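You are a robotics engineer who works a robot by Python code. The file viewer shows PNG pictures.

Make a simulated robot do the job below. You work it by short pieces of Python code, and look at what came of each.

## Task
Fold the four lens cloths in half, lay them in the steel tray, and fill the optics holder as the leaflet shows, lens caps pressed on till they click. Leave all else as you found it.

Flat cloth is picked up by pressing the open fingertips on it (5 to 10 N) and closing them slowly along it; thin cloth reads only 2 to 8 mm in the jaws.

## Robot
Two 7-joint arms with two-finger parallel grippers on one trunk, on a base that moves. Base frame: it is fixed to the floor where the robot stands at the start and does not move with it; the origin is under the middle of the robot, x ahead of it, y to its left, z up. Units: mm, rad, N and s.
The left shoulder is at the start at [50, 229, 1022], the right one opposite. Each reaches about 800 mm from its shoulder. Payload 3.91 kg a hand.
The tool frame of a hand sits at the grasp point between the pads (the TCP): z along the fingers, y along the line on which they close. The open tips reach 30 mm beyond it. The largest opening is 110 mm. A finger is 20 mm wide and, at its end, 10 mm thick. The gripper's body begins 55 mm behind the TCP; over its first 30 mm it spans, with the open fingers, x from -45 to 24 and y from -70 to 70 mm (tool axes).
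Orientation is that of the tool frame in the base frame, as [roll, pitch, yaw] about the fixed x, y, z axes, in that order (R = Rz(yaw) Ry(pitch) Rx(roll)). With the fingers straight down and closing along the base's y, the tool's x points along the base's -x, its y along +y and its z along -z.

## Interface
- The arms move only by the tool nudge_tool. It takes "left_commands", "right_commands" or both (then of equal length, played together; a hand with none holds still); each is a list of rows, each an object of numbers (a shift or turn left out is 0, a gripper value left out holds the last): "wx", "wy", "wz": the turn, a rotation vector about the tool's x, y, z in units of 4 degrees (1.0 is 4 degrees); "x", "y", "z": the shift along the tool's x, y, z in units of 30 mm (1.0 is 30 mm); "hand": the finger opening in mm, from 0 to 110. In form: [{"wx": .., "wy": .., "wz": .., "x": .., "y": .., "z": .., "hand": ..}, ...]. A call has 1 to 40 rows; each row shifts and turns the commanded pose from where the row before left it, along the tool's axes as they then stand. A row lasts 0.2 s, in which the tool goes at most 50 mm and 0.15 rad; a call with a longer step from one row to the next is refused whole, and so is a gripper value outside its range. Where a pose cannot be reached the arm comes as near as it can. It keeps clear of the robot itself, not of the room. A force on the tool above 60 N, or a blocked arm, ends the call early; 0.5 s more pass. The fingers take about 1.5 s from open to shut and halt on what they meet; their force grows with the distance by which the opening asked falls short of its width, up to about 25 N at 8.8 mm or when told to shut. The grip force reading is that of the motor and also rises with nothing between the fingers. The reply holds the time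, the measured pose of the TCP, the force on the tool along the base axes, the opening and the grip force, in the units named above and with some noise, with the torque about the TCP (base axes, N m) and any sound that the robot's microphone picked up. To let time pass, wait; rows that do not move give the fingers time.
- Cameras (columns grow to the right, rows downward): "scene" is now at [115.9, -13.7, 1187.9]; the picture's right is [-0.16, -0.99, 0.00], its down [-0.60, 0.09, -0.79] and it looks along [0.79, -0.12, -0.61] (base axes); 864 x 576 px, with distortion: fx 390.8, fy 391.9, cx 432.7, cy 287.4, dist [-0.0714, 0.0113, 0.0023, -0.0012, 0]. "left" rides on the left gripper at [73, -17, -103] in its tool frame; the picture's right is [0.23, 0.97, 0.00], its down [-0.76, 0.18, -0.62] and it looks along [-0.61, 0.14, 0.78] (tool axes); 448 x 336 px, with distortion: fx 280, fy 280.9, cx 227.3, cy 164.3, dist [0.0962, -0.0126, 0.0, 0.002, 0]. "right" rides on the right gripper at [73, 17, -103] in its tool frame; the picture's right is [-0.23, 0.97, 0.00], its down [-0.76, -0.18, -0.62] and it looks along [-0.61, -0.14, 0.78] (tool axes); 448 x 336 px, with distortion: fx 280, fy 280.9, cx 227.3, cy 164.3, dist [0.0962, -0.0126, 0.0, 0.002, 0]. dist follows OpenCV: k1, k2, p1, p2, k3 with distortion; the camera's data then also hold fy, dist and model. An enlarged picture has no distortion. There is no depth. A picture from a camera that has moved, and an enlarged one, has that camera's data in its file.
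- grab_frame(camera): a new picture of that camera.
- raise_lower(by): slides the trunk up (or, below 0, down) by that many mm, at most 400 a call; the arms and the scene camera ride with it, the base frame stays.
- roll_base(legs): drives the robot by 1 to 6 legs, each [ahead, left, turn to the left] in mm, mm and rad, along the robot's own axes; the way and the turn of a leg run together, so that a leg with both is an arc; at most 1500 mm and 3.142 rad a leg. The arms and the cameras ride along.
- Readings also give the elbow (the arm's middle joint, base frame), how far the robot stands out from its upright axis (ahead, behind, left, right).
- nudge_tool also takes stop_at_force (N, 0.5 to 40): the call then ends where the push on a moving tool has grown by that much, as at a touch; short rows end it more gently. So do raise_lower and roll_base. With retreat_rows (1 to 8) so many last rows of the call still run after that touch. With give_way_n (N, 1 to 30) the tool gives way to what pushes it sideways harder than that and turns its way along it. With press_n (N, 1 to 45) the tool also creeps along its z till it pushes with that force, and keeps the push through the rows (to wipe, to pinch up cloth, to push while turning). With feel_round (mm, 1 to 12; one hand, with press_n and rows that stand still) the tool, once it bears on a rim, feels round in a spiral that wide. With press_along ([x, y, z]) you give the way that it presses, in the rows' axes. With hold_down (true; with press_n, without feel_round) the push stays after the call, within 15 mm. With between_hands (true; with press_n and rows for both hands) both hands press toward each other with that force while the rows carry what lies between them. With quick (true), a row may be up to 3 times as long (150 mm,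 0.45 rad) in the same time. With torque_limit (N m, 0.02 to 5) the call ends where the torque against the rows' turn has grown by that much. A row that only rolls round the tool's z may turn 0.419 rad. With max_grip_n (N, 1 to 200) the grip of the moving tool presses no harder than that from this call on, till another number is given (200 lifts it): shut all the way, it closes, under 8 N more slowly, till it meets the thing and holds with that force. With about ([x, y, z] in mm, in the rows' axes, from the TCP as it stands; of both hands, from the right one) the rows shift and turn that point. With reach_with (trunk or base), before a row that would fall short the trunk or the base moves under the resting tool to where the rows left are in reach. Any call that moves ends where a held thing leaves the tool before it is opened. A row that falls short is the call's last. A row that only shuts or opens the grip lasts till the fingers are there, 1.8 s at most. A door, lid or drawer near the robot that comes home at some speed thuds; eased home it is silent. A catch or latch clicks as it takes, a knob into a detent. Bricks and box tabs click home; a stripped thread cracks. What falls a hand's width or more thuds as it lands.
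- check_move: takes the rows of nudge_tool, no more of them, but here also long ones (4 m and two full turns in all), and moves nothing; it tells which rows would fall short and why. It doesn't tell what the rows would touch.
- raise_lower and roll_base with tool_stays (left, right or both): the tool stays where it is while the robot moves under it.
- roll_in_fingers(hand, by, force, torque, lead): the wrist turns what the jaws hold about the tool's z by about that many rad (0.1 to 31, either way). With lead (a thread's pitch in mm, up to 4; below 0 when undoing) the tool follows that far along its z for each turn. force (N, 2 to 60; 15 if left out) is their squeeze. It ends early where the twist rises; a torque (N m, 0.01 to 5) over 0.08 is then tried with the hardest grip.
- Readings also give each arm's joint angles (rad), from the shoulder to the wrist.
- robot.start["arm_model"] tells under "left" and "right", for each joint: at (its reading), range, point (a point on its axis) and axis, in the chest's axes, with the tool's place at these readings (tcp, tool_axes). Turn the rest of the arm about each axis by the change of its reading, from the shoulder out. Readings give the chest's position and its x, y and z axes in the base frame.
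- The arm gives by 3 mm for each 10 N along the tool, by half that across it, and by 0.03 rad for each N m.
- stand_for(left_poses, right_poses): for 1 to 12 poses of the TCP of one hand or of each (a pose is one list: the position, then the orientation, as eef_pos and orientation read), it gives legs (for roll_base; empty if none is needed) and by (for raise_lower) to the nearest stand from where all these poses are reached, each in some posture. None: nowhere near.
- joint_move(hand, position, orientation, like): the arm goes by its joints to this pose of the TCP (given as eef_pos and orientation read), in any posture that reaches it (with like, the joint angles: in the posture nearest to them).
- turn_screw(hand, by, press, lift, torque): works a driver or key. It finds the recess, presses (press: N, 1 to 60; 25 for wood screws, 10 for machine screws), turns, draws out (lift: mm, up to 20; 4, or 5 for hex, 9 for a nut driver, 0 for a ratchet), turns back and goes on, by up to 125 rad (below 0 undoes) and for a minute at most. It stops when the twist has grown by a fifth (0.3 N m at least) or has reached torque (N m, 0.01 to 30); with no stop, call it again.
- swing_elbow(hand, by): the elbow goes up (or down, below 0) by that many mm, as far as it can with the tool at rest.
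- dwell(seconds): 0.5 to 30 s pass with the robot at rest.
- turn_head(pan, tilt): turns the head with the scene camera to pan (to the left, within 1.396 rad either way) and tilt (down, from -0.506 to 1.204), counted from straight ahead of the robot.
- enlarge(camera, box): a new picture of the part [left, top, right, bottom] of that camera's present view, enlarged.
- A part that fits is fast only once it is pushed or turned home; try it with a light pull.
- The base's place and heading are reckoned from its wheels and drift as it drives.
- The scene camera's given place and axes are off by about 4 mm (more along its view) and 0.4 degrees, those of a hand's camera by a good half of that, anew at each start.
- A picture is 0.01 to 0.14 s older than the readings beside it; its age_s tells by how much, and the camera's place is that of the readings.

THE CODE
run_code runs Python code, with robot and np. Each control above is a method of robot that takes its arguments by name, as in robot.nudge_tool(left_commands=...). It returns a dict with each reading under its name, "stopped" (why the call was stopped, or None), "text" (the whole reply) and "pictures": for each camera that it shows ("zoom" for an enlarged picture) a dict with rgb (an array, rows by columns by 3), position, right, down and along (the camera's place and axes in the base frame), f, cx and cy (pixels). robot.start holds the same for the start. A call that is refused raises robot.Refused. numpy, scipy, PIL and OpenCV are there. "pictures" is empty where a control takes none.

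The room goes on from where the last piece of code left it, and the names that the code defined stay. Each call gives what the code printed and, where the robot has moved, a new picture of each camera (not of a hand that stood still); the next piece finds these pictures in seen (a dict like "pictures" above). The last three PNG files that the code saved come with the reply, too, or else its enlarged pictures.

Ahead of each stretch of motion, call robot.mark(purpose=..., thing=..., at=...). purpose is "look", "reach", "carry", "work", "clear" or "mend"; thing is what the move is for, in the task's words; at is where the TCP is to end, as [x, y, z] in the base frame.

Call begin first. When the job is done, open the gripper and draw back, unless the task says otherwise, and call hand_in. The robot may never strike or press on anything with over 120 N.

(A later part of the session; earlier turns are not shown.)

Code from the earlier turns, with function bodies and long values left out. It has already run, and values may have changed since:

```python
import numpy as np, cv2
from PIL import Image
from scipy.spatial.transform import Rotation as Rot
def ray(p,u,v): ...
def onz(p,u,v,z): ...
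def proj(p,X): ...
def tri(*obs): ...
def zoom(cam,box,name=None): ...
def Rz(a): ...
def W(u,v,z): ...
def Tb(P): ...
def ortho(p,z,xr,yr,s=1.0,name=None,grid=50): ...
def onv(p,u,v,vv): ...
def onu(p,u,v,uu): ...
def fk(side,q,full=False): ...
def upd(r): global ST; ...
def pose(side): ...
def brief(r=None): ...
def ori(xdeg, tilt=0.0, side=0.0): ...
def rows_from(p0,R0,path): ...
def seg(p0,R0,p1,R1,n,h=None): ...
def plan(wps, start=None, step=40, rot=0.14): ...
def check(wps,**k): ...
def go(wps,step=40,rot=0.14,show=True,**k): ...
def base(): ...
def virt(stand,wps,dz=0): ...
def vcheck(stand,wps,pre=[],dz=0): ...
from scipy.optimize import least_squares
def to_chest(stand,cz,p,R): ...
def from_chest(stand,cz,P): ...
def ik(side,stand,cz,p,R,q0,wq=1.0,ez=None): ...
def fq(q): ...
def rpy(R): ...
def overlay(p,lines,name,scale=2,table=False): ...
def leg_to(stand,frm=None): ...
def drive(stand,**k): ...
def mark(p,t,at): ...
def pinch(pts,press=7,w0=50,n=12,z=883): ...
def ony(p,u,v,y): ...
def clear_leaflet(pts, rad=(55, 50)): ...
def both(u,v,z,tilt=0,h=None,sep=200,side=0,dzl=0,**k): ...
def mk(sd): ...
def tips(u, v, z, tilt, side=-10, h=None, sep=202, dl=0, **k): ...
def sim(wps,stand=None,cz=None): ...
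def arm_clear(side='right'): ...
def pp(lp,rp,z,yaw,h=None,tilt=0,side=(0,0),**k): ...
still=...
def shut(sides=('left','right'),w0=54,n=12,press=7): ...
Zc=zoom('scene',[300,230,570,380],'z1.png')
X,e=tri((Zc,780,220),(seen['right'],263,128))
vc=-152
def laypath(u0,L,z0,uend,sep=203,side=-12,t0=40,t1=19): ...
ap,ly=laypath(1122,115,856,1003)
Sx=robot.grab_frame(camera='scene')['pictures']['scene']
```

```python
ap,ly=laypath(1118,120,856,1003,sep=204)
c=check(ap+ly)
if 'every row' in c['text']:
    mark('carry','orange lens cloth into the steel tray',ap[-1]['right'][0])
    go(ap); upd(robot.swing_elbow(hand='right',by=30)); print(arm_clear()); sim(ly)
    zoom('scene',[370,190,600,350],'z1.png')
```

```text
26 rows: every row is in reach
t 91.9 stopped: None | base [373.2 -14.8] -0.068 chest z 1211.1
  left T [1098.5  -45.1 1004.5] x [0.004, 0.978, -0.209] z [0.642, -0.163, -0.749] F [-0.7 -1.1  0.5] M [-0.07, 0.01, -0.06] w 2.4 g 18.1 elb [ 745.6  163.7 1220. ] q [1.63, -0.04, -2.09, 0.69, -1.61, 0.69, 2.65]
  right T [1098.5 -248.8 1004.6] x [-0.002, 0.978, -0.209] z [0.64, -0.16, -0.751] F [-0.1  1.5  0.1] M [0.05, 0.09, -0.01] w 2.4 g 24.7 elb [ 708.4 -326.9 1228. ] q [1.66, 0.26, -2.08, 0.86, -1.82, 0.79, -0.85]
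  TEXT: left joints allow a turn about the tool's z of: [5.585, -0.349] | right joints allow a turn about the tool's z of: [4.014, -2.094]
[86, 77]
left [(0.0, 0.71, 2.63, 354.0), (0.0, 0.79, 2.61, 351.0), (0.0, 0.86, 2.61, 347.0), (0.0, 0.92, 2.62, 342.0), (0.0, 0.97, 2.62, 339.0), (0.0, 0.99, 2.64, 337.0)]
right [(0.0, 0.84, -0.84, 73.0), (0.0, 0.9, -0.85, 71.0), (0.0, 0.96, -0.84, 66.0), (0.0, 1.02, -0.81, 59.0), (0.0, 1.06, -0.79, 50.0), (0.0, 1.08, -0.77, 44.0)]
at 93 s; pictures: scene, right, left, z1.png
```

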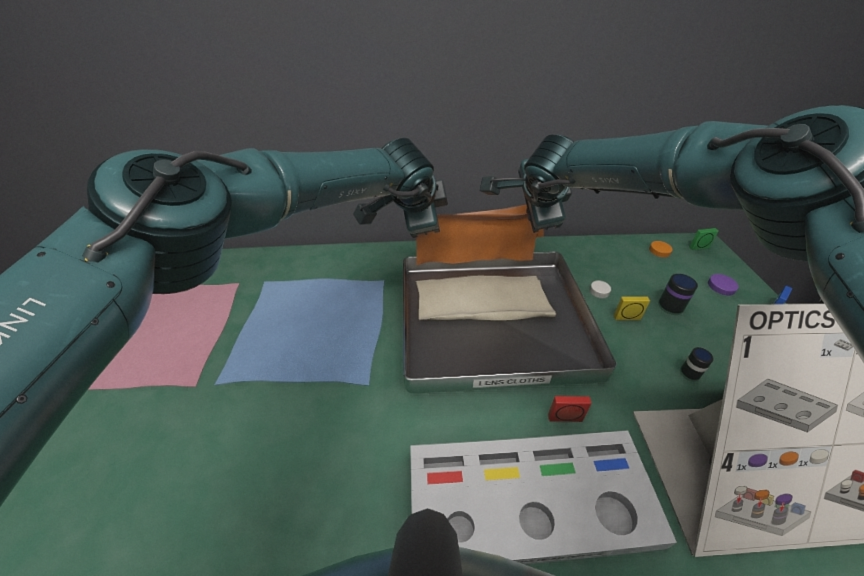

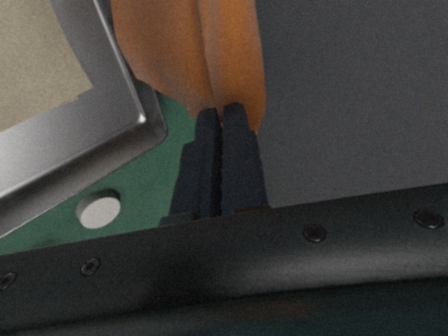

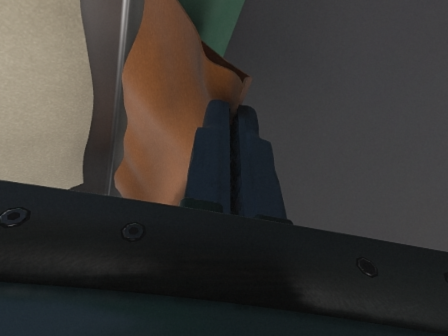

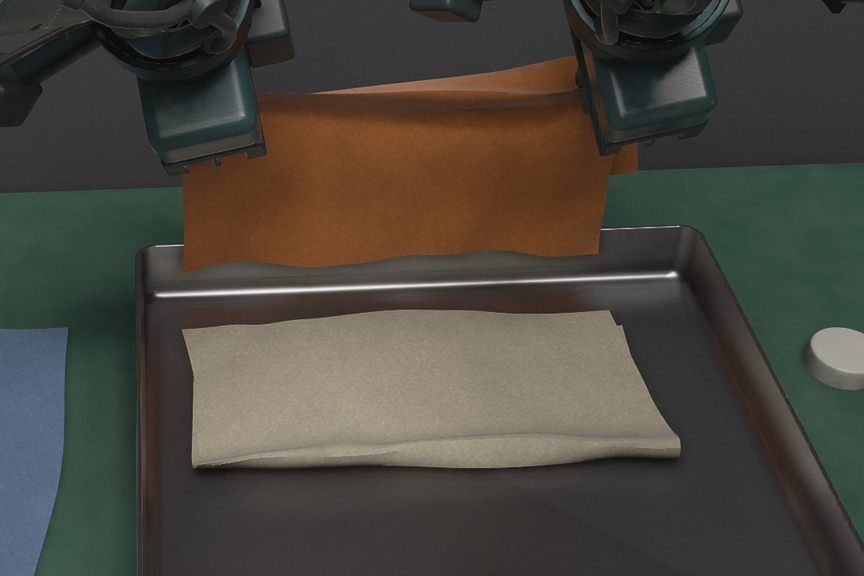

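```python
mark('carry','lay the orange lens cloth in the steel tray',ly[-1]['right'][0])
ly=[tips(u,vc,856+h,t,-12,sep=204,step=14) for u,h,t in[(1110,104,38),(1090,86,33),(1064,66,28),(1038,46,24),(1016,27,21)]]
go(ly); print(arm_clear()); zoom('scene',[380,220,600,360],'z1.png');
```

```text
t 96.2 stopped: None | base [373.2 -14.8] -0.068 chest z 1212.2
  left T [1005.   -44.6  910. ] x [-0.005, 0.979, -0.205] z [0.358, -0.189, -0.914] F [-0.4 -1.7  0.2] M [-0.07, -0.05, -0.02] w 2.4 g 16.8 elb [ 749.   196.5 1198. ] q [1.55, 0.07, -2.07, 0.96, -1.51, 0.79, 2.65]
  right T [1005.7 -248.3  909.5] x [-0.002, 0.979, -0.203] z [0.363, -0.188, -0.912] F [-0.   1.5  0.2] M [0.1, 0.02, 0.02] w 2.4 g 25.0 elb [ 702.1 -347.8 1215.1] q [1.62, 0.33, -2.16, 1.08, -1.7, 0.94, -0.77]
  TEXT: left joints allow a turn about the tool's z of: [5.585, -0.349] | right joints allow a turn about the tool's z of: [3.84, -2.094]
[46, 22]
at 96 s; pictures: scene, right, left, z1.png
```

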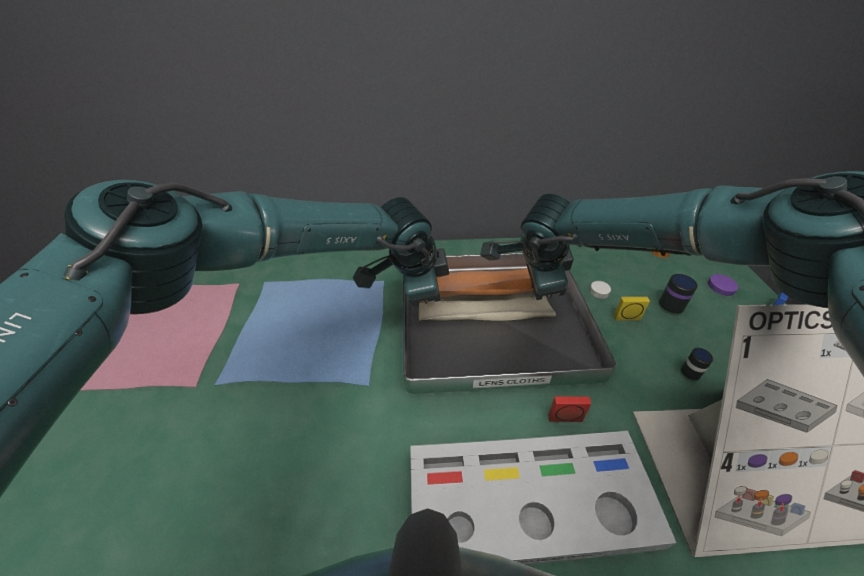

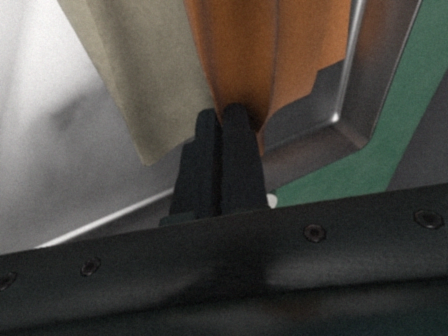

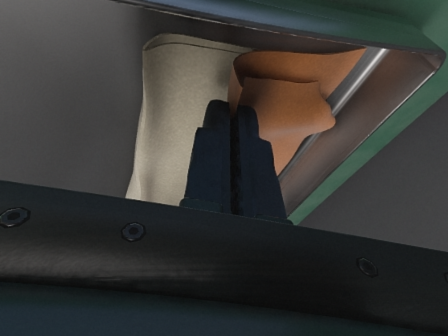

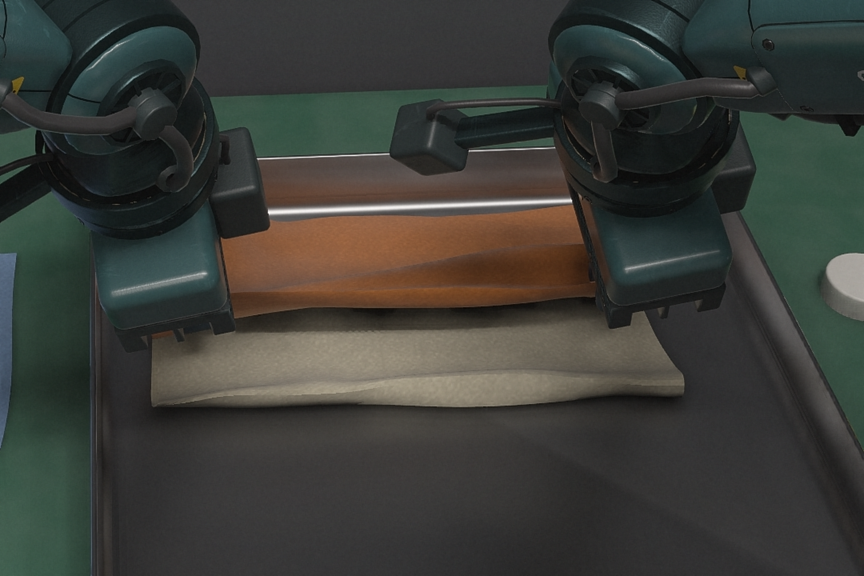

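```python
Zl=zoom('left',[210,20,400,170],'z1.png'); Zr=zoom('right',[190,0,390,160],'z2.png')
a=ortho(seen['left'],860,(950,1150),(-150,20),3); b_=ortho(seen['right'],860,(950,1150),(-330,-160),3); Image.fromarray(np.hstack([a,b_])).save('a.png')
```

```text
at 96 s; pictures: z1.png, z2.png, a.png
```

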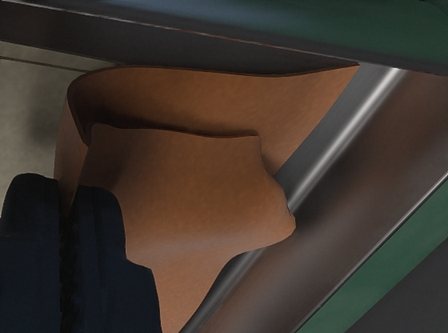

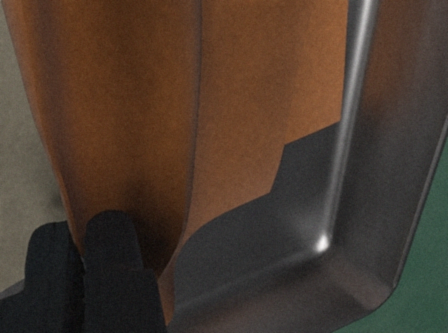

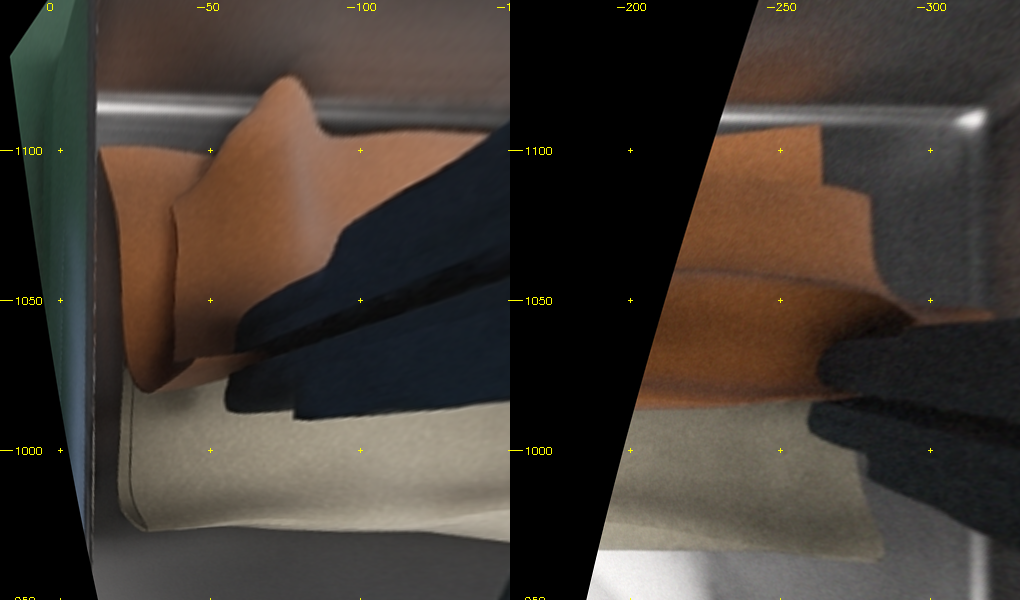

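```python
up=[tips(1022,vc,856+62,22,-12,sep=204,step=18),tips(1040,vc,856+98,24,-10,sep=204,step=18)]
mark('mend','free the tucked corner of the orange lens cloth',up[-1]['right'][0])
go(up); print(arm_clear()); Zl=zoom('left',[170,0,370,150],'z1.png');
```

```text
t 97.9 stopped: None | base [373.2 -14.8] -0.068 chest z 1209.0
  left T [1028.   -45.1  980.9] x [0.0, 0.984, -0.176] z [0.404, -0.161, -0.901] F [-0.4 -1.4  0.3] M [-0.09, -0.04, -0.04] w 2.4 g 17.6 elb [ 748.1  190.4 1235.1] q [1.68, 0.05, -2.06, 0.93, -1.44, 0.88, 2.59]
  right T [1028.  -248.4  981. ] x [0.002, 0.983, -0.181] z [0.403, -0.166, -0.9] F [-0.4  1.8  0.2] M [0.06, -0.01, 0.02] w 2.4 g 24.9 elb [ 699.  -351.5 1243. ] q [1.72, 0.35, -2.09, 1.07, -1.64, 1.01, -0.86]
  TEXT: left joints allow a turn about the tool's z of: [5.585, -0.349] | right joints allow a turn about the tool's z of: [3.84, -2.094]
[74, 58]
at 98 s; pictures: scene, right, left, z1.png
```

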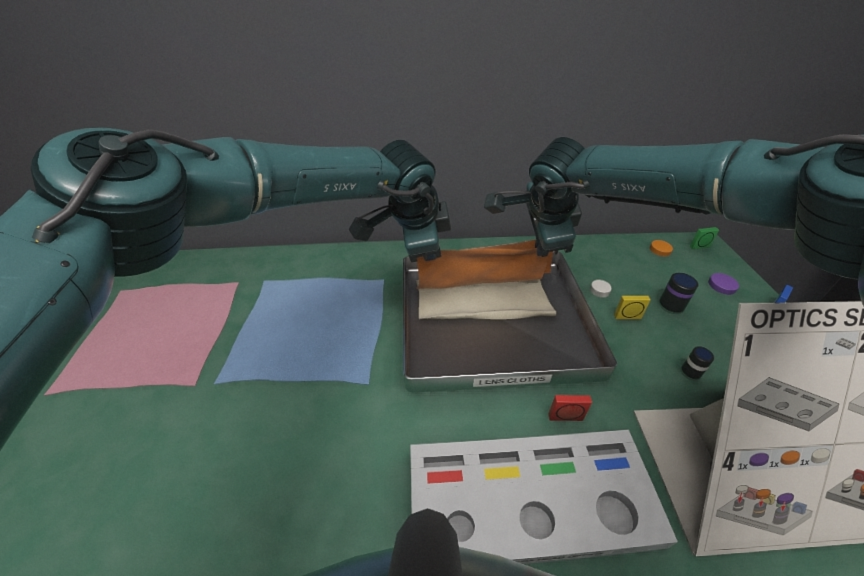

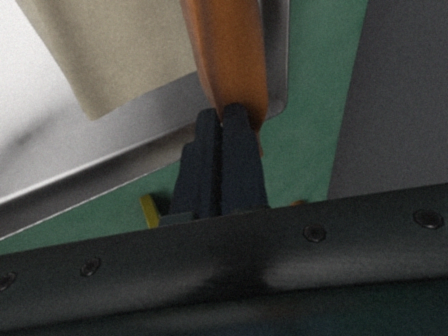

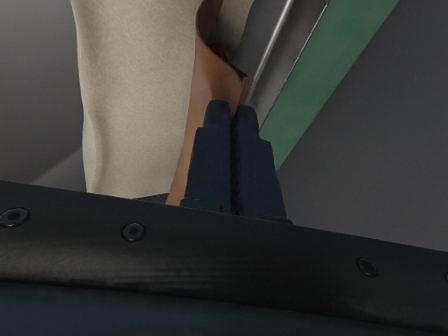

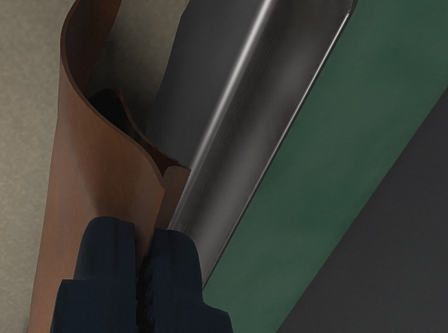

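```python
up=[tips(1055,vc,856+124,27,-12,sep=204,step=18),tips(1098,vc,856+122,36,-12,sep=204,step=15)]
mark('mend','lay the orange lens cloth anew',up[-1]['right'][0])
go(up); upd(robot.swing_elbow(hand='right',by=30)); print(arm_clear()); Zl=zoom('left',[100,0,340,180],'z1.png'); zoom('scene',[380,190,600,340],'z2.png');
```

```text
t 99.5 stopped: None | base [373.2 -14.8] -0.068 chest z 1209.0
  left T [1080.6  -45.4 1002.1] x [-0.002, 0.978, -0.209] z [0.588, -0.168, -0.791] F [-0.9 -1.5  0.5] M [-0.07, -0.02, -0.04] w 2.4 g 17.4 elb [ 747.2  175.2 1229. ] q [1.67, -0.0, -2.09, 0.79, -1.56, 0.73, 2.65]
  right T [1079.7 -249.2 1002.5] x [0.0, 0.978, -0.207] z [0.59, -0.167, -0.79] F [-0.4  1.9  0. ] M [0.05, 0.06, 0.01] w 2.4 g 25.4 elb [ 704.9 -336.4 1238.1] q [1.7, 0.29, -2.1, 0.94, -1.77, 0.84, -0.84]
  TEXT: left joints allow a turn about the tool's z of: [5.585, -0.349] | right joints allow a turn about the tool's z of: [3.84, -2.094]
[98, 84]
at 101 s; pictures: scene, right, left, z1.png, z2.png
```

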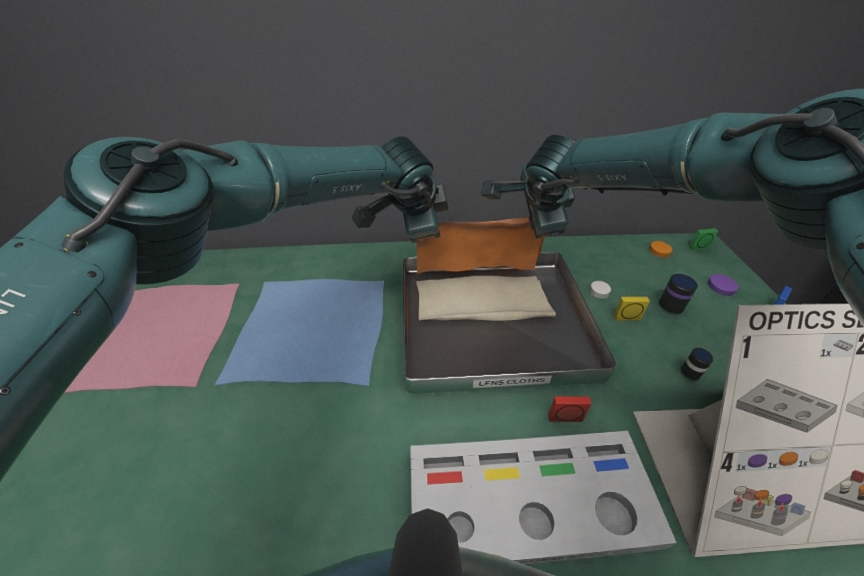

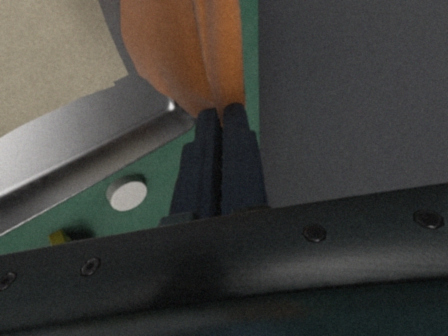

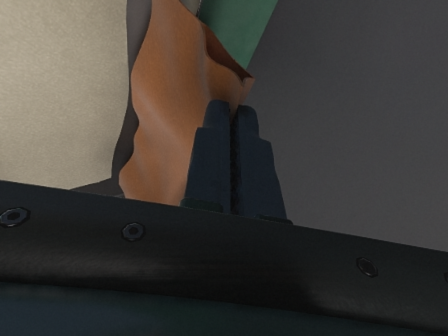

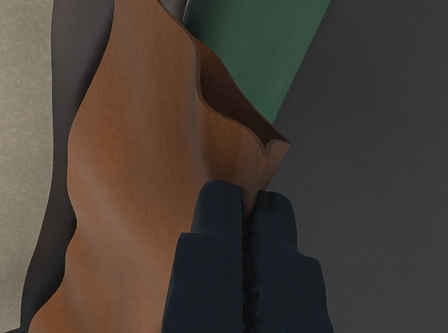

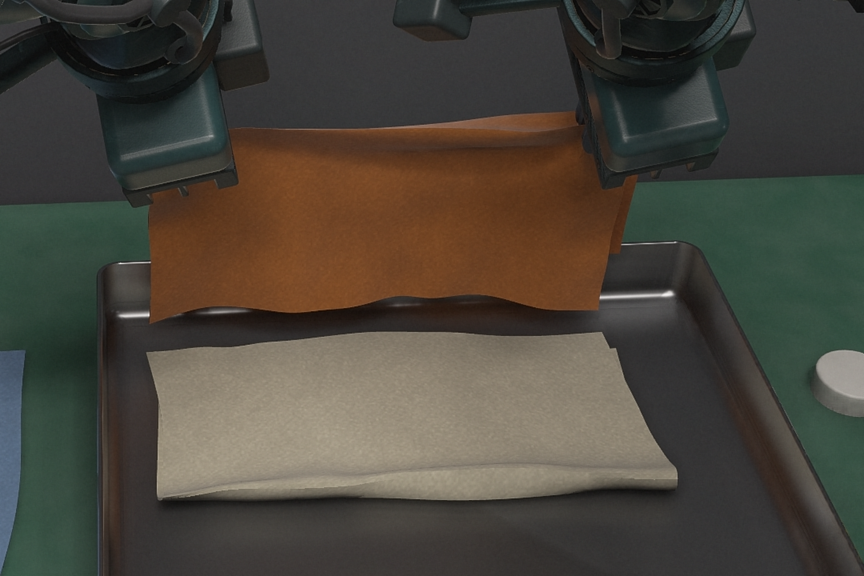

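```python
ly=[tips(u,vc,z,t,-12,sep=204,step=13) for u,z,t in[(1093,963,35),(1068,948,31),(1044,928,27),(1022,907,23)]]
mark('carry','lay the orange lens cloth in the steel tray',(980,-249,900))
go(ly); print(arm_clear()); Zl=zoom('left',[170,0,390,165],'z1.png');
```

```text
t 103.5 stopped: None | base [373.2 -14.8] -0.068 chest z 1210.7
  left T [1010.3  -44.3  934. ] x [0.005, 0.978, -0.207] z [0.394, -0.192, -0.899] F [-0.6 -2.3  0.4] M [-0.06, -0.07, 0.0] w 2.4 g 17.3 elb [ 749.5  200.8 1216. ] q [1.62, 0.08, -2.09, 1.01, -1.51, 0.78, 2.68]
  right T [1010.2 -248.7  933.7] x [-0.003, 0.979, -0.202] z [0.391, -0.184, -0.902] F [-0.2  2.2  0.3] M [0.11, 0.01, 0.03] w 2.4 g 25.0 elb [ 700.5 -350.1 1233.1] q [1.68, 0.34, -2.19, 1.12, -1.67, 0.93, -0.76]
  TEXT: left joints allow a turn about the tool's z of: [5.585, -0.349] | right joints allow a turn about the tool's z of: [3.84, -2.094]
[64, 38]
at 104 s; pictures: scene, right, left, z1.png
```

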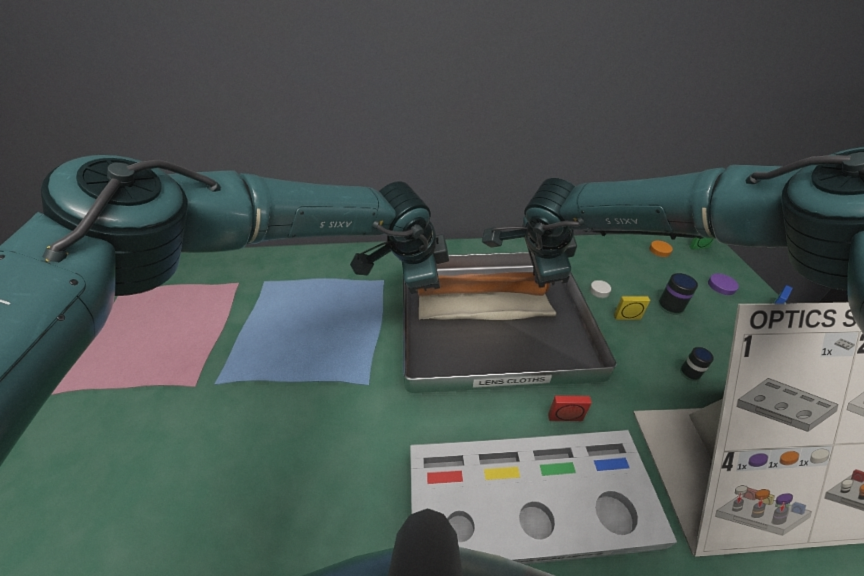

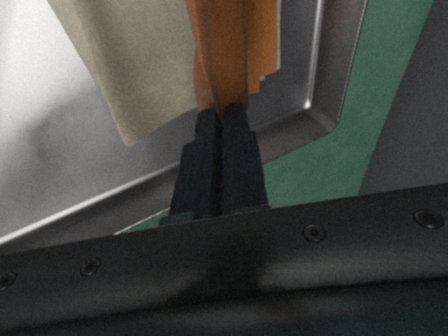

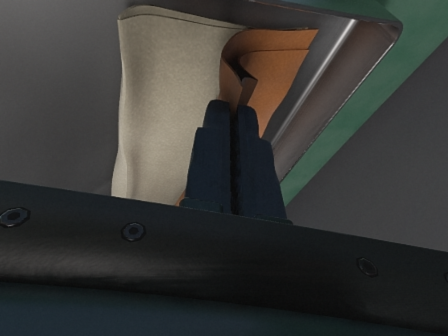

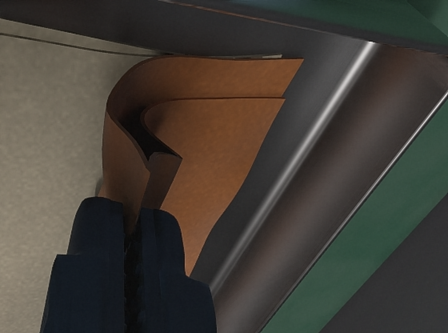

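```python
ly=[tips(u,vc,z,t,-12,sep=204,step=13) for u,z,t in[(1002,888,20),(991,876,19)]]
rel=[tips(991,vc,877,19,-12,h=20,sep=204,n=3),tips(972,vc,877,13,-12,h=26,sep=204,step=8),tips(948,vc,880,6,-12,h=26,sep=204,step=10),tips(935,vc,925,2,-8,h=40,sep=204,step=20),tips(900,vc+60,1030,0,0,h=54,sep=204,step=35)]
sim(ly+rel); c=check(ly+rel)
if 'every row' in c['text']:
    go(ly); print(arm_clear())
    mark('clear','orange lens cloth',rel[-1]['right'][0]); go(rel)
    Za=zoom('scene',[400,245,590,355],'z1.png'); ortho(Za,860,(900,1140),(-330,10),2.5,'a.png')
```

```text
left [(0.0, 1.05, 2.68, 333.0), (0.0, 1.08, 2.71, 330.0), (0.0, 1.08, 2.71, 330.0), (0.0, 1.08, 2.61, 332.0), (0.0, 1.08, 2.53, 334.0), (0.0, 1.08, 2.52, 322.0), (0.0, 1.33, 2.6, 356.0)]
right [(0.0, 1.15, -0.74, 31.0), (0.0, 1.18, -0.71, 25.0), (0.0, 1.18, -0.71, 26.0), (0.0, 1.17, -0.77, 28.0), (0.0, 1.16, -0.83, 31.0), (0.0, 1.21, -0.9, 53.0), (0.0, 1.37, -0.81, 116.0)]
21 rows: every row is in reach
t 104.9 stopped: None | base [373.2 -14.8] -0.068 chest z 1212.1
  left T [981.1 -44.2 903.5] x [-0.007, 0.978, -0.207] z [0.332, -0.194, -0.923] F [-0.2 -2.1  0.3] M [-0.04, -0.05, 0.0] w 2.4 g 17.2 elb [ 749.8  205.9 1206.9] q [1.59, 0.1, -2.11, 1.08, -1.52, 0.76, 2.73]
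  right T [ 981.4 -247.7  903.7] x [0.0, 0.977, -0.211] z [0.331, -0.2, -0.922] F [-0.2  2.   0.1] M [0.09, 0.0, 0.02] w 2.4 g 24.9 elb [ 696.8 -359.7 1215.9] q [1.62, 0.37, -2.15, 1.19, -1.75, 0.98, -0.7]
  TEXT: left joints allow a turn about the tool's z of: [5.585, -0.349] | right joints allow a turn about the tool's z of: [3.84, -2.269]
[48, 17]
t 108.7 stopped: None | base [373.2 -14.8] -0.068 chest z 1210.6
  left T [ 901.1   11.3 1061.1] x [0.005, 1.0, -0.0] z [-0.005, 0.0, -1.0] F [ 0.3 -0.1 -0.4] M [0.01, 0.03, 0.0] w 53.5 g 0.1 elb [ 733.   254.8 1302.1] q [1.9, 0.26, -1.95, 1.32, -1.18, 1.38, 2.59]
  right T [ 901.  -195.  1060.9] x [-0.002, 1.0, -0.0] z [-0.007, -0.0, -1.0] F [ 0.1 -0.3 -0.1] M [0.04, 0.04, -0.01] w 54.3 g 0.1 elb [ 673.3 -387.3 1289.3] q [1.88, 0.48, -1.93, 1.38, -1.26, 1.43, -0.81]
  TEXT: left joints allow a turn about the tool's z of: [5.585, -0.698] | right joints allow a turn about the tool's z of: [4.014, -2.094]
at 109 s; pictures: scene, right, left, z1.png, a.png
```

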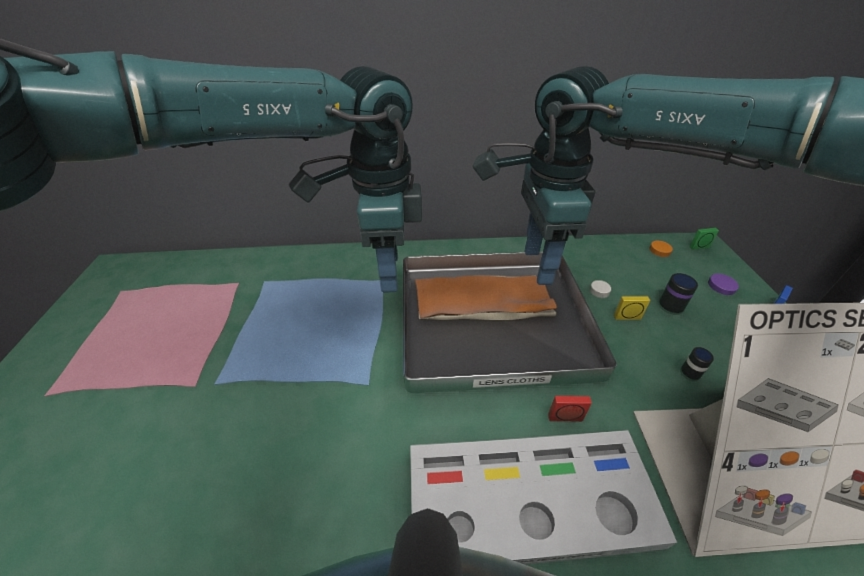

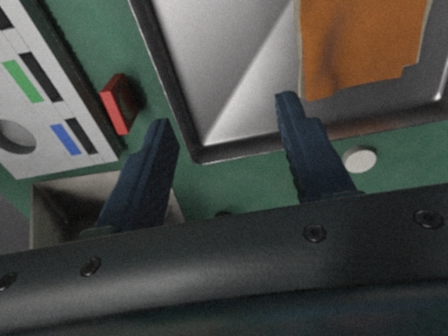

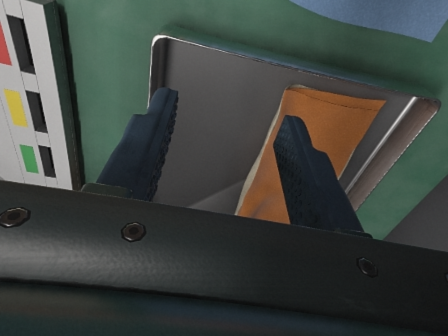

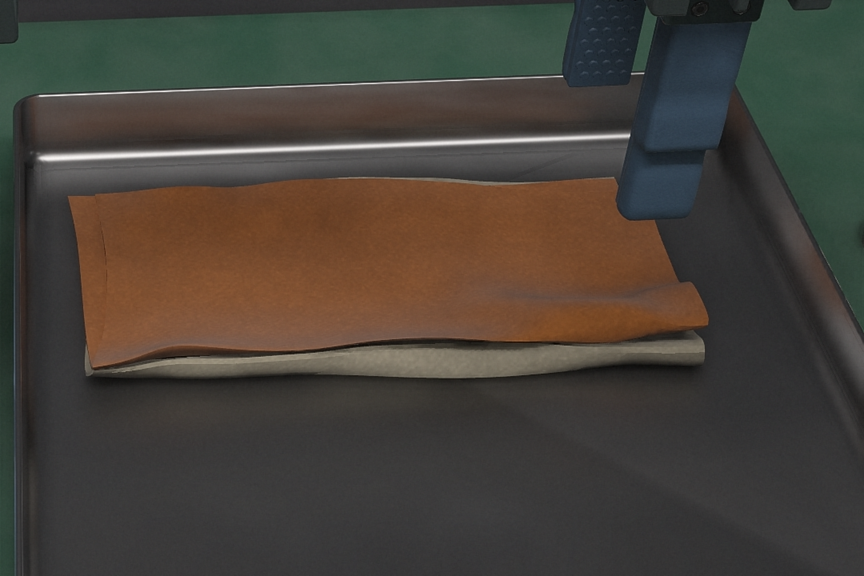

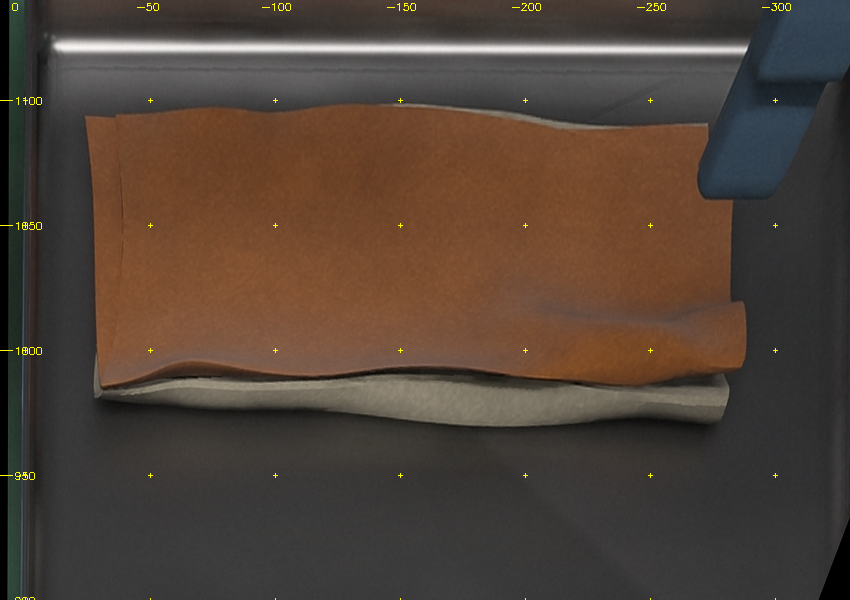

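```python
Sx=seen['scene']
for uv in [(215,383),(264,281),(369,385),(384,281)]: print('blue',Tb(onz(Sx,*uv,851)))
print('bump',Tb(tri((Za,692,282),(seen['right'],331,97))[0]))
wp=[pp((997,272),(985,69),940,86.8,54),pp((997,272),(985,69),878,86.8,54),pp((940,272),(935,69),1060,88,54)]
for stand,cz in [((378,172,-0.05),1211),((378,172,-0.05),1160),((380,172,-0.0),1211)]:
    print(stand,cz); sim(wp,stand,cz)
vcheck((378,172,-0.05),wp)
```

```text
blue [869.9 304.9 851. ]
blue [1120.8  289.1  851. ]
blue [852.6  56.5 851. ]
blue [1103.5   39.5  851. ]
bump [ 993.1 -274.4  884.9]
(378, 172, -0.05) 1211
left [(0.0, 0.8, 2.13, 612.0), (0.0, 0.67, 2.07, 614.0), (0.0, 1.25, 2.37, 605.0)]
right [(0.0, 0.68, -0.96, 221.0), (0.0, 0.52, -1.03, 234.0), (0.0, 1.14, -0.75, 207.0)]
(378, 172, -0.05) 1160
left [(0.0, 0.85, 2.14, 612.0), (0.0, 0.78, 2.12, 614.0), (0.0, 1.21, 2.35, 605.0)]
right [(0.0, 0.74, -0.94, 208.0), (0.0, 0.66, -0.97, 213.0), (0.0, 1.1, -0.77, 194.0)]
(380, 172, -0.0) 1211
left [(0.0, 0.7, 2.08, 612.0), (0.0, 0.54, 2.0, 614.0), (0.0, 1.19, 2.34, 605.0)]
right [(0.0, 0.83, -0.89, 207.0), (0.0, 0.7, -0.94, 214.0), (0.0, 1.23, -0.7, 202.0)]
3 rows: every row is in reach
at 109 s; pictures: scene
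```

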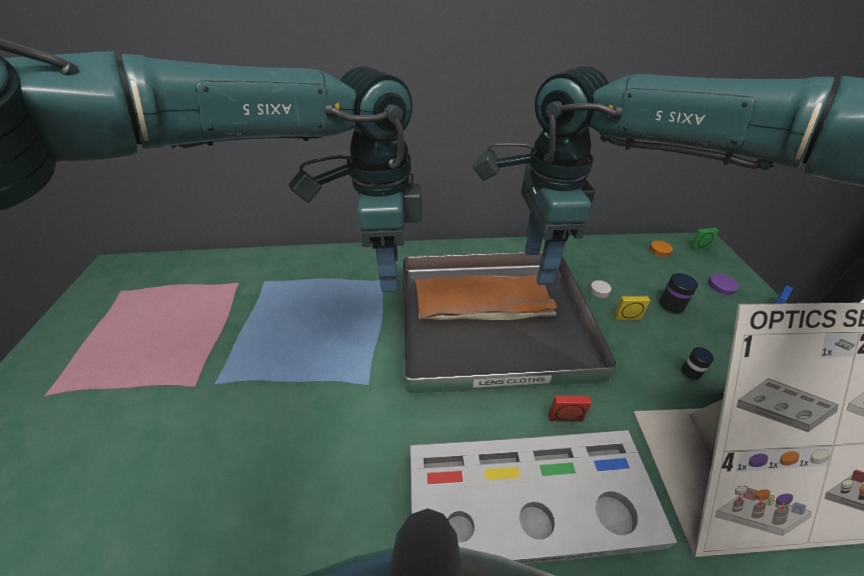

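```python
mark('reach','blue lens cloth',(905,10,1060))
drive((377,170,-0.03));
```

```text
t 111.2 stopped: None | base [378.6 173.5] -0.024 chest z 1210.5
  left T [ 903.6  218.5 1060.9] x [-0.033, 0.999, 0.0] z [-0.006, -0.0, -1.0] F [-0.1 -0.  -0.1] M [0.0, -0.01, 0.0] w 53.5 g 0.0 elb [ 726.6  455.  1300.9] q [1.9, 0.26, -1.96, 1.32, -1.18, 1.38, 2.59]
  right T [ 911.2   12.6 1060.8] x [-0.04, 0.999, 0.0] z [-0.007, -0.0, -1.0] F [-0.1 -0.2  0. ] M [0.02, 0.0, -0.01] w 54.3 g 0.1 elb [ 691.3 -187.9 1288.9] q [1.88, 0.48, -1.93, 1.38, -1.26, 1.43, -0.81]
at 111 s; pictures: scene, right, left
```

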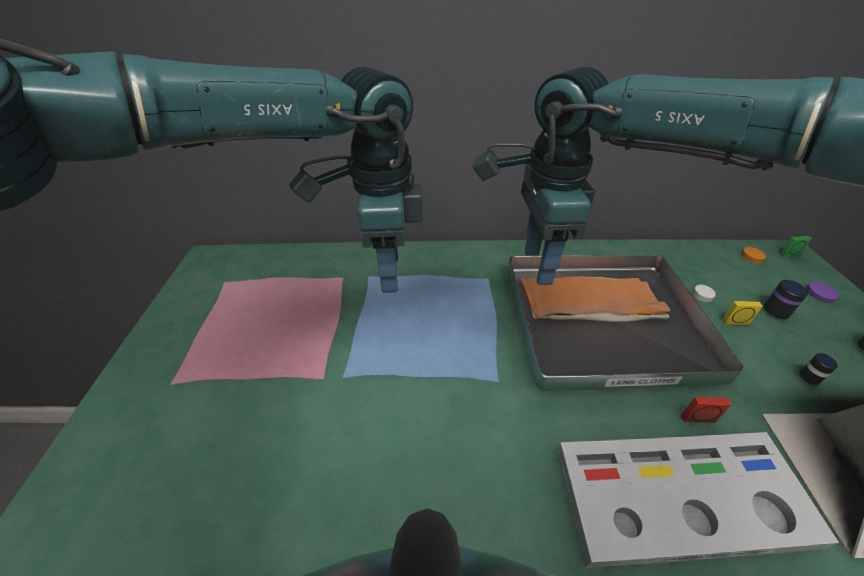

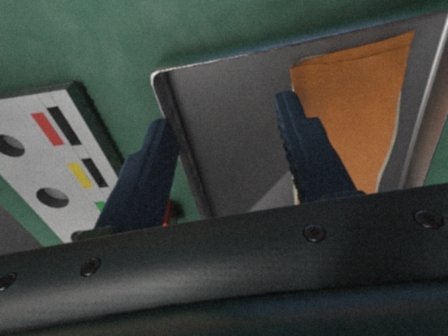

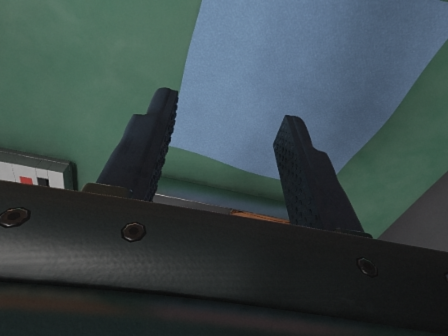

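```python
Zb=zoom('scene',[330,262,520,392],'z1.png')
def corners(p,z,mask_fn,xr,yr):
    s=2; im=ortho(p,z,xr,yr,s,None,0).astype(int); m=mask_fn(im).astype(np.uint8)
    m=cv2.morphologyEx(m,cv2.MORPH_OPEN,np.ones((3,3),np.uint8))
    n,lab,st,_=cv2.connectedComponentsWithStats(m); k=1+np.argmax(st[1:,4]); r_,c_=np.nonzero(lab==k)
    P=np.stack([xr[1]-r_/s,yr[1]-c_/s],1)
    return {nm:P[np.argmax(P@d)] for nm,d in dict(NL=(-1,1),FL=(1,1),NR=(-1,-1),FR=(1,-1)).items()},P
C,P=corners(Zb,850,lambda im:(im[...,2]>im[...,1]+12)&(im[...,2]>110),(830,1160),(10,330)); print(C)
for v in(275,170,70): m=abs(P[:,1]-v)<2; print(v,P[m,0].min(),P[m,0].max(),(P[m,0].min()+P[m,0].max())/2)
m=abs(P[:,0]-990)<2; print(P[m,1].min(),P[m,1].max())
```

```text
{'NL': array([868.5, 306. ]), 'FL': array([1017.,  292.]), 'NR': array([854.5,  57. ]), 'FR': array([1107.5,   40. ])}
275 872.5 1023.5 948.0
170 867.0 1045.5 956.25
70 856.0 1107.5 981.75
40.5 296.0
at 111 s; pictures: z1.png
```

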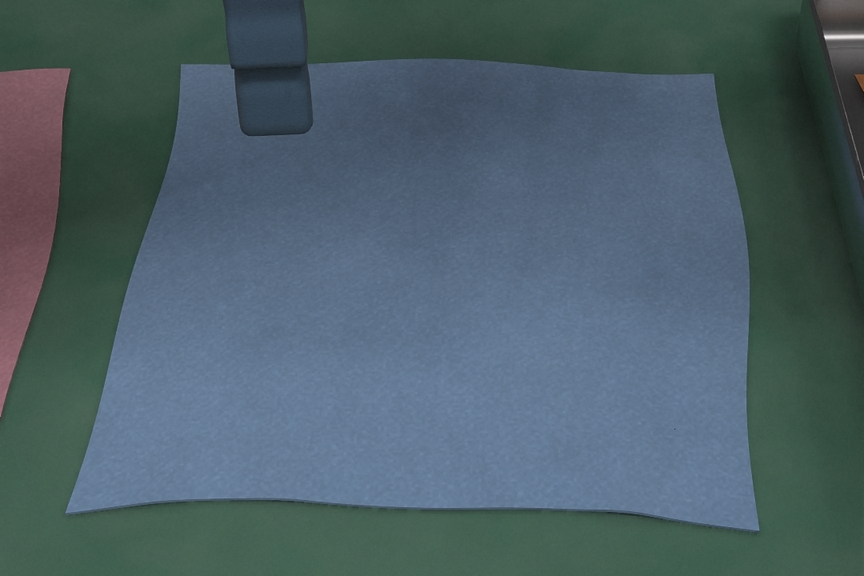

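```python
print(Tb(onz(Zb,181,64,850)))
def pp(lp,rp,z,yaw,h=None,tilt=(-0.3,-0.7),**k):
    return dict(left=((*lp,z),ori(yaw,tilt[0]),h),right=((*rp,z),ori(yaw,tilt[1]),h),**k)
lp,rp,yaw=(994,270),(981.5,67),86.7
wp=[pp((975,262),(966,59),975,yaw+1,45,step=35),pp(lp,rp,905,yaw,45,step=25),pp(lp,rp,885,yaw,45,step=10)]
c=check(wp)
if 'every row' in c['text']:
    mark('reach','blue lens cloth',(*rp,885)); go(wp)
    mark('work','pinch the blue lens cloth',(*rp,880))
    r=upd(robot.nudge_tool(left_commands=still,right_commands=still,press_n=8)); brief()
```

```text
[1121.7  288.8  850. ]
9 rows: every row is in reach
t 113.5 stopped: None | base [378.6 173.8] -0.024 chest z 1210.5
  left T [993.7 270.1 884.7] x [0.06, 0.998, -0.0] z [-0.007, 0.0, -1.0] F [-0.1 -0.1  0.1] M [0.02, -0.01, 0.01] w 44.6 g 0.1 elb [ 742.1  401.5 1168.8] q [1.46, 0.08, -2.0, 0.63, -1.27, 1.24, 2.06]
  right T [981.4  67.  885. ] x [0.059, 0.998, 0.0] z [-0.013, 0.001, -1.0] F [-0.  -0.5  0.3] M [0.07, 0.01, 0.0] w 45.4 g 0.1 elb [ 729.6  -64.5 1166.9] q [1.45, 0.07, -1.95, 0.65, -1.32, 1.25, -0.97]
  TEXT: left joints allow a turn about the tool's z of: [5.061, -0.873] | right joints allow a turn about the tool's z of: [4.014, -1.92]
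t 114.9 stopped: None | base [378.6 173.8] -0.024 chest z 1211.1
  left T [993.6 270.7 877. ] x [0.06, 0.998, 0.004] z [-0.005, 0.004, -1.0] F [-0.8  0.6  8. ] M [0.09, 0.08, 0.01] w 44.6 g 0.1 elb [ 741.5  396.5 1163. ] q [1.44, 0.07, -2.0, 0.59, -1.27, 1.23, 2.04]
  right T [981.3  66.7 879. ] x [0.059, 0.998, -0.002] z [-0.009, -0.001, -1.0] F [-1.  -0.9  9.1] M [-0.04, 0.01, -0.02] w 45.4 g 0.1 elb [ 729.3  -60.2 1162. ] q [1.44, 0.05, -1.95, 0.62, -1.32, 1.25, -0.98]
  TEXT: left joints allow a turn about the tool's z of: [5.061, -0.873] | right joints allow a turn about the tool's z of: [4.014, -1.92]
at 115 s; pictures: scene, right, left
```

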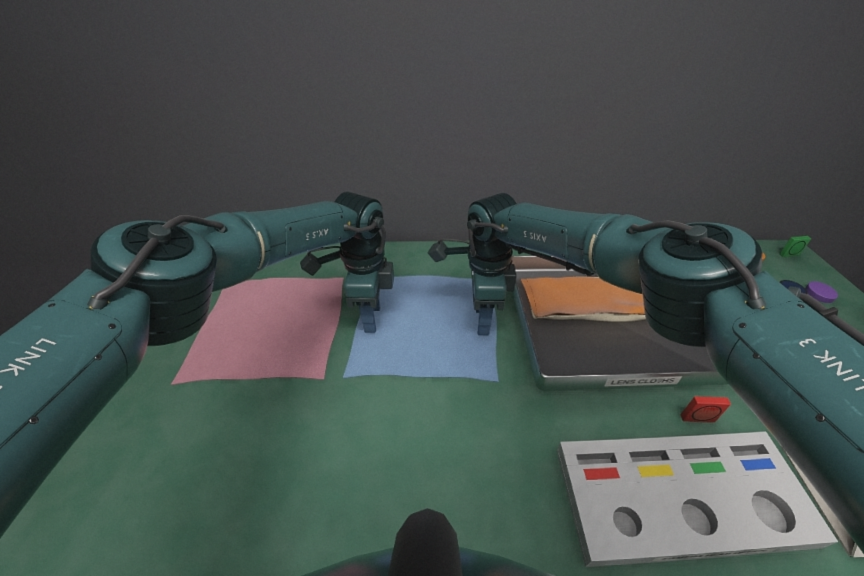

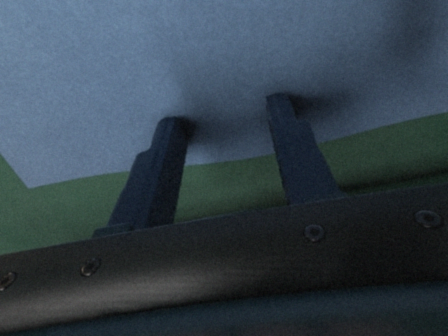

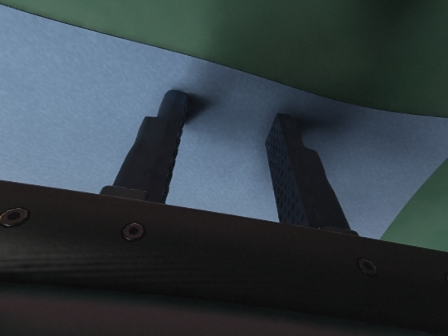

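```python
print(Tb(onz(seen['right'],28,188,850.5)),Tb(onz(seen['left'],425,170,848.5)))
r=shut(w0=45,n=10,press=7)
zoom('right',[110,30,350,210],'z1.png'); zoom('left',[110,30,350,210],'z2.png');
```

```text
[846.9  55.2 850.5] [1111.3  258.1  848.5]
t 119.3 stopped: None | base [378.6 173.8] -0.024 chest z 1211.0
  left T [993.8 269.9 877.1] x [0.056, 0.998, 0.002] z [0.001, 0.002, -1.0] F [-1.1  0.   6.2] M [0.06, 0.05, 0.02] w 2.4 g 24.6 elb [ 741.4  397.5 1163. ] q [1.45, 0.07, -2.0, 0.6, -1.27, 1.22, 2.05]
  right T [980.5  67.4 878.9] x [0.056, 0.998, 0.0] z [-0.007, 0.0, -1.0] F [-1.2  0.5  6.5] M [-0.01, 0.02, -0.02] w 2.4 g 24.4 elb [ 728.5  -62.7 1163. ] q [1.44, 0.06, -1.95, 0.64, -1.33, 1.24, -0.98]
  TEXT: left joints allow a turn about the tool's z of: [5.061, -0.873] | right joints allow a turn about the tool's z of: [4.014, -1.92]
at 119 s; pictures: scene, right, left, z1.png, z2.png
```

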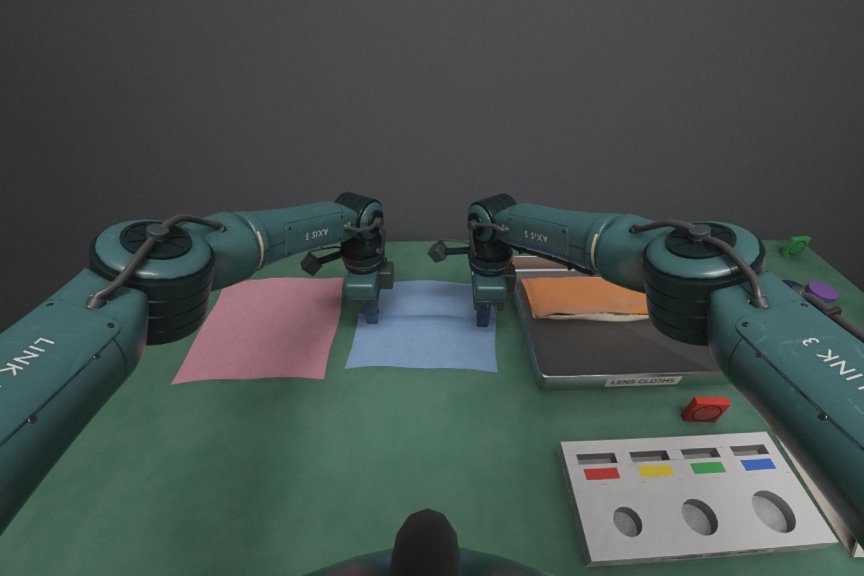

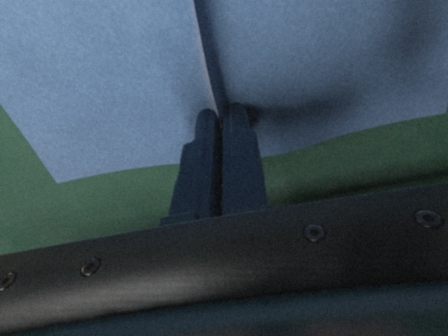

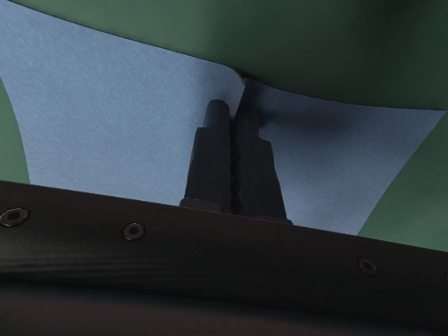

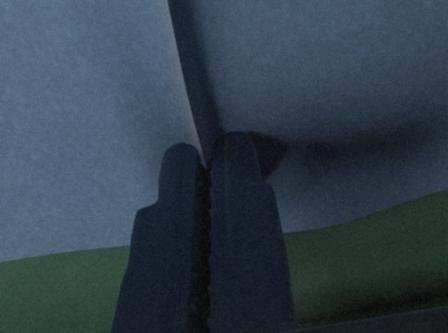

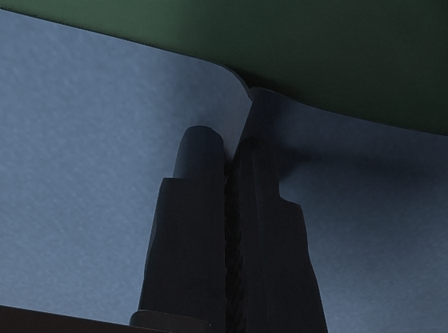

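```python
mark('work','fold the blue lens cloth in half',(900,60,1070))
go([pp((993,270),(980.5,67),925,86.7,step=15),pp((965,268),(955,65),1020,87.5,tilt=(0,0),step=25),pp((895,262),(888,58.5),1070,88.5,tilt=(0,0),step=28)])
Zc=zoom('scene',[300,230,570,380],'z1.png'); zoom('left',[170,0,300,120],'z2.png')
def near(dz=0,sep=203,side=-12,vc=-152):
    ap=[tips(960,vc+30,1030,14,side*0.7,sep=sep),tips(1005,vc,982+dz,22,side,sep=sep,step=25)]
    ly=[tips(u,vc,z+dz*f,t,side,sep=sep,step=14) for u,z,t,f in[(975,962,21,1),(945,940,19,1),(915,915,17,1),(890,892,15,1),(877,874,14,1)]]
    return ap,ly
ap,ly=near()
for stand in [(377,-20,-0.06),(340,-20,-0.06),(340,30,-0.06),(360,40,-0.1),(340,30,0),(370,60,-0.03)]:
    print(stand)
    for s in('left','right'):
        o=[]
        for w in [ap[-1],ly[2],ly[-1]]:
            pc,Rc=to_chest(stand,1211,w[s][0],w[s][1]); q0=np.array([1.65,0.3,-2.1,1.3,-1.6,0.9,2.7 if s=='left' else -0.7])
            def f(q):
                t,Rt=fk(s,q); return np.concatenate([t-pc,Rot.from_matrix(Rt@Rc.T).as_rotvec()*300,[(q[2]+2.1)*30]])
            q=least_squares(f,q0).x; pts=from_chest(stand,1211,fk(s,q,True)[2])
            o.append((round(q[3],2),round(q[1],2),round(q[6],2),min(clear_leaflet(pts))))
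        print('  ',s,[tuple(float(a) for a in x) for x in o])
```

```text
t 122.2 stopped: None | base [378.5 173.8] -0.024 chest z 1211.5
  left T [ 895.8  262.2 1066. ] x [0.03, 1.0, -0.002] z [-0.005, -0.002, -1.0] F [ 0.5 -1.9 -0.2] M [-0.01, 0.06, 0.0] w 2.4 g 25.3 elb [ 716.2  499.1 1301. ] q [1.91, 0.4, -1.93, 1.44, -1.22, 1.4, 2.52]
  right T [ 889.1   58.3 1066.4] x [0.03, 1.0, 0.003] z [-0.005, 0.003, -1.0] F [-0.   1.   0.1] M [0.11, -0.0, -0.03] w 2.4 g 25.0 elb [ 698.  -170.8 1293. ] q [1.88, 0.42, -1.88, 1.45, -1.26, 1.43, -0.6]
  TEXT: left joints allow a turn about the tool's z of: [5.585, -0.524] | right joints allow a turn about the tool's z of: [3.84, -2.443]
(377, -20, -0.06)
   left [(1.19, 0.15, 2.71, 334.0), (1.52, 0.23, 3.02, 299.0), (1.59, 0.25, 3.11, 292.0)]
   right [(1.29, 0.42, -0.74, 81.0), (1.62, 0.56, -0.5, 26.0), (1.7, 0.59, -0.42, -8.0)]
(340, -20, -0.06)
   left [(0.94, 0.07, 2.51, 334.0), (1.34, 0.19, 2.85, 299.0), (1.43, 0.21, 2.94, 293.0)]
   right [(1.04, 0.31, -0.89, 72.0), (1.44, 0.48, -0.61, 23.0), (1.53, 0.52, -0.52, -7.0)]
(340, 30, -0.06)
   left [(0.74, -0.1, 2.49, 334.0), (1.2, 0.04, 2.85, 299.0), (1.29, 0.06, 2.95, 293.0)]
   right [(1.05, 0.41, -0.98, 74.0), (1.45, 0.6, -0.71, 25.0), (1.54, 0.64, -0.62, -2.0)]
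(360, 40, -0.1)
   left [(0.95, -0.01, 2.66, 334.0), (1.33, 0.09, 2.99, 299.0), (1.4, 0.1, 3.08, 292.0)]
   right [(1.13, 0.42, -0.95, 76.0), (1.5, 0.6, -0.69, 25.0), (1.59, 0.64, -0.61, -2.0)]
(340, 30, 0)
   left [(0.57, -0.22, 2.38, 334.0), (1.11, -0.05, 2.77, 299.0), (1.21, -0.03, 2.87, 293.0)]
   right [(1.15, 0.52, -0.93, 74.0), (1.52, 0.7, -0.67, 23.0), (1.61, 0.74, -0.59, -5.0)]
(370, 60, -0.03)
   left [(0.8, -0.18, 2.6, 334.0), (1.21, -0.06, 2.95, 299.0), (1.3, -0.05, 3.04, 292.0)]
   right [(1.29, 0.62, -0.9, 76.0), (1.63, 0.79, -0.68, 23.0), (1.7, 0.83, -0.6, -4.0)]
at 123 s; pictures: scene, right, left, z1.png, z2.png
```

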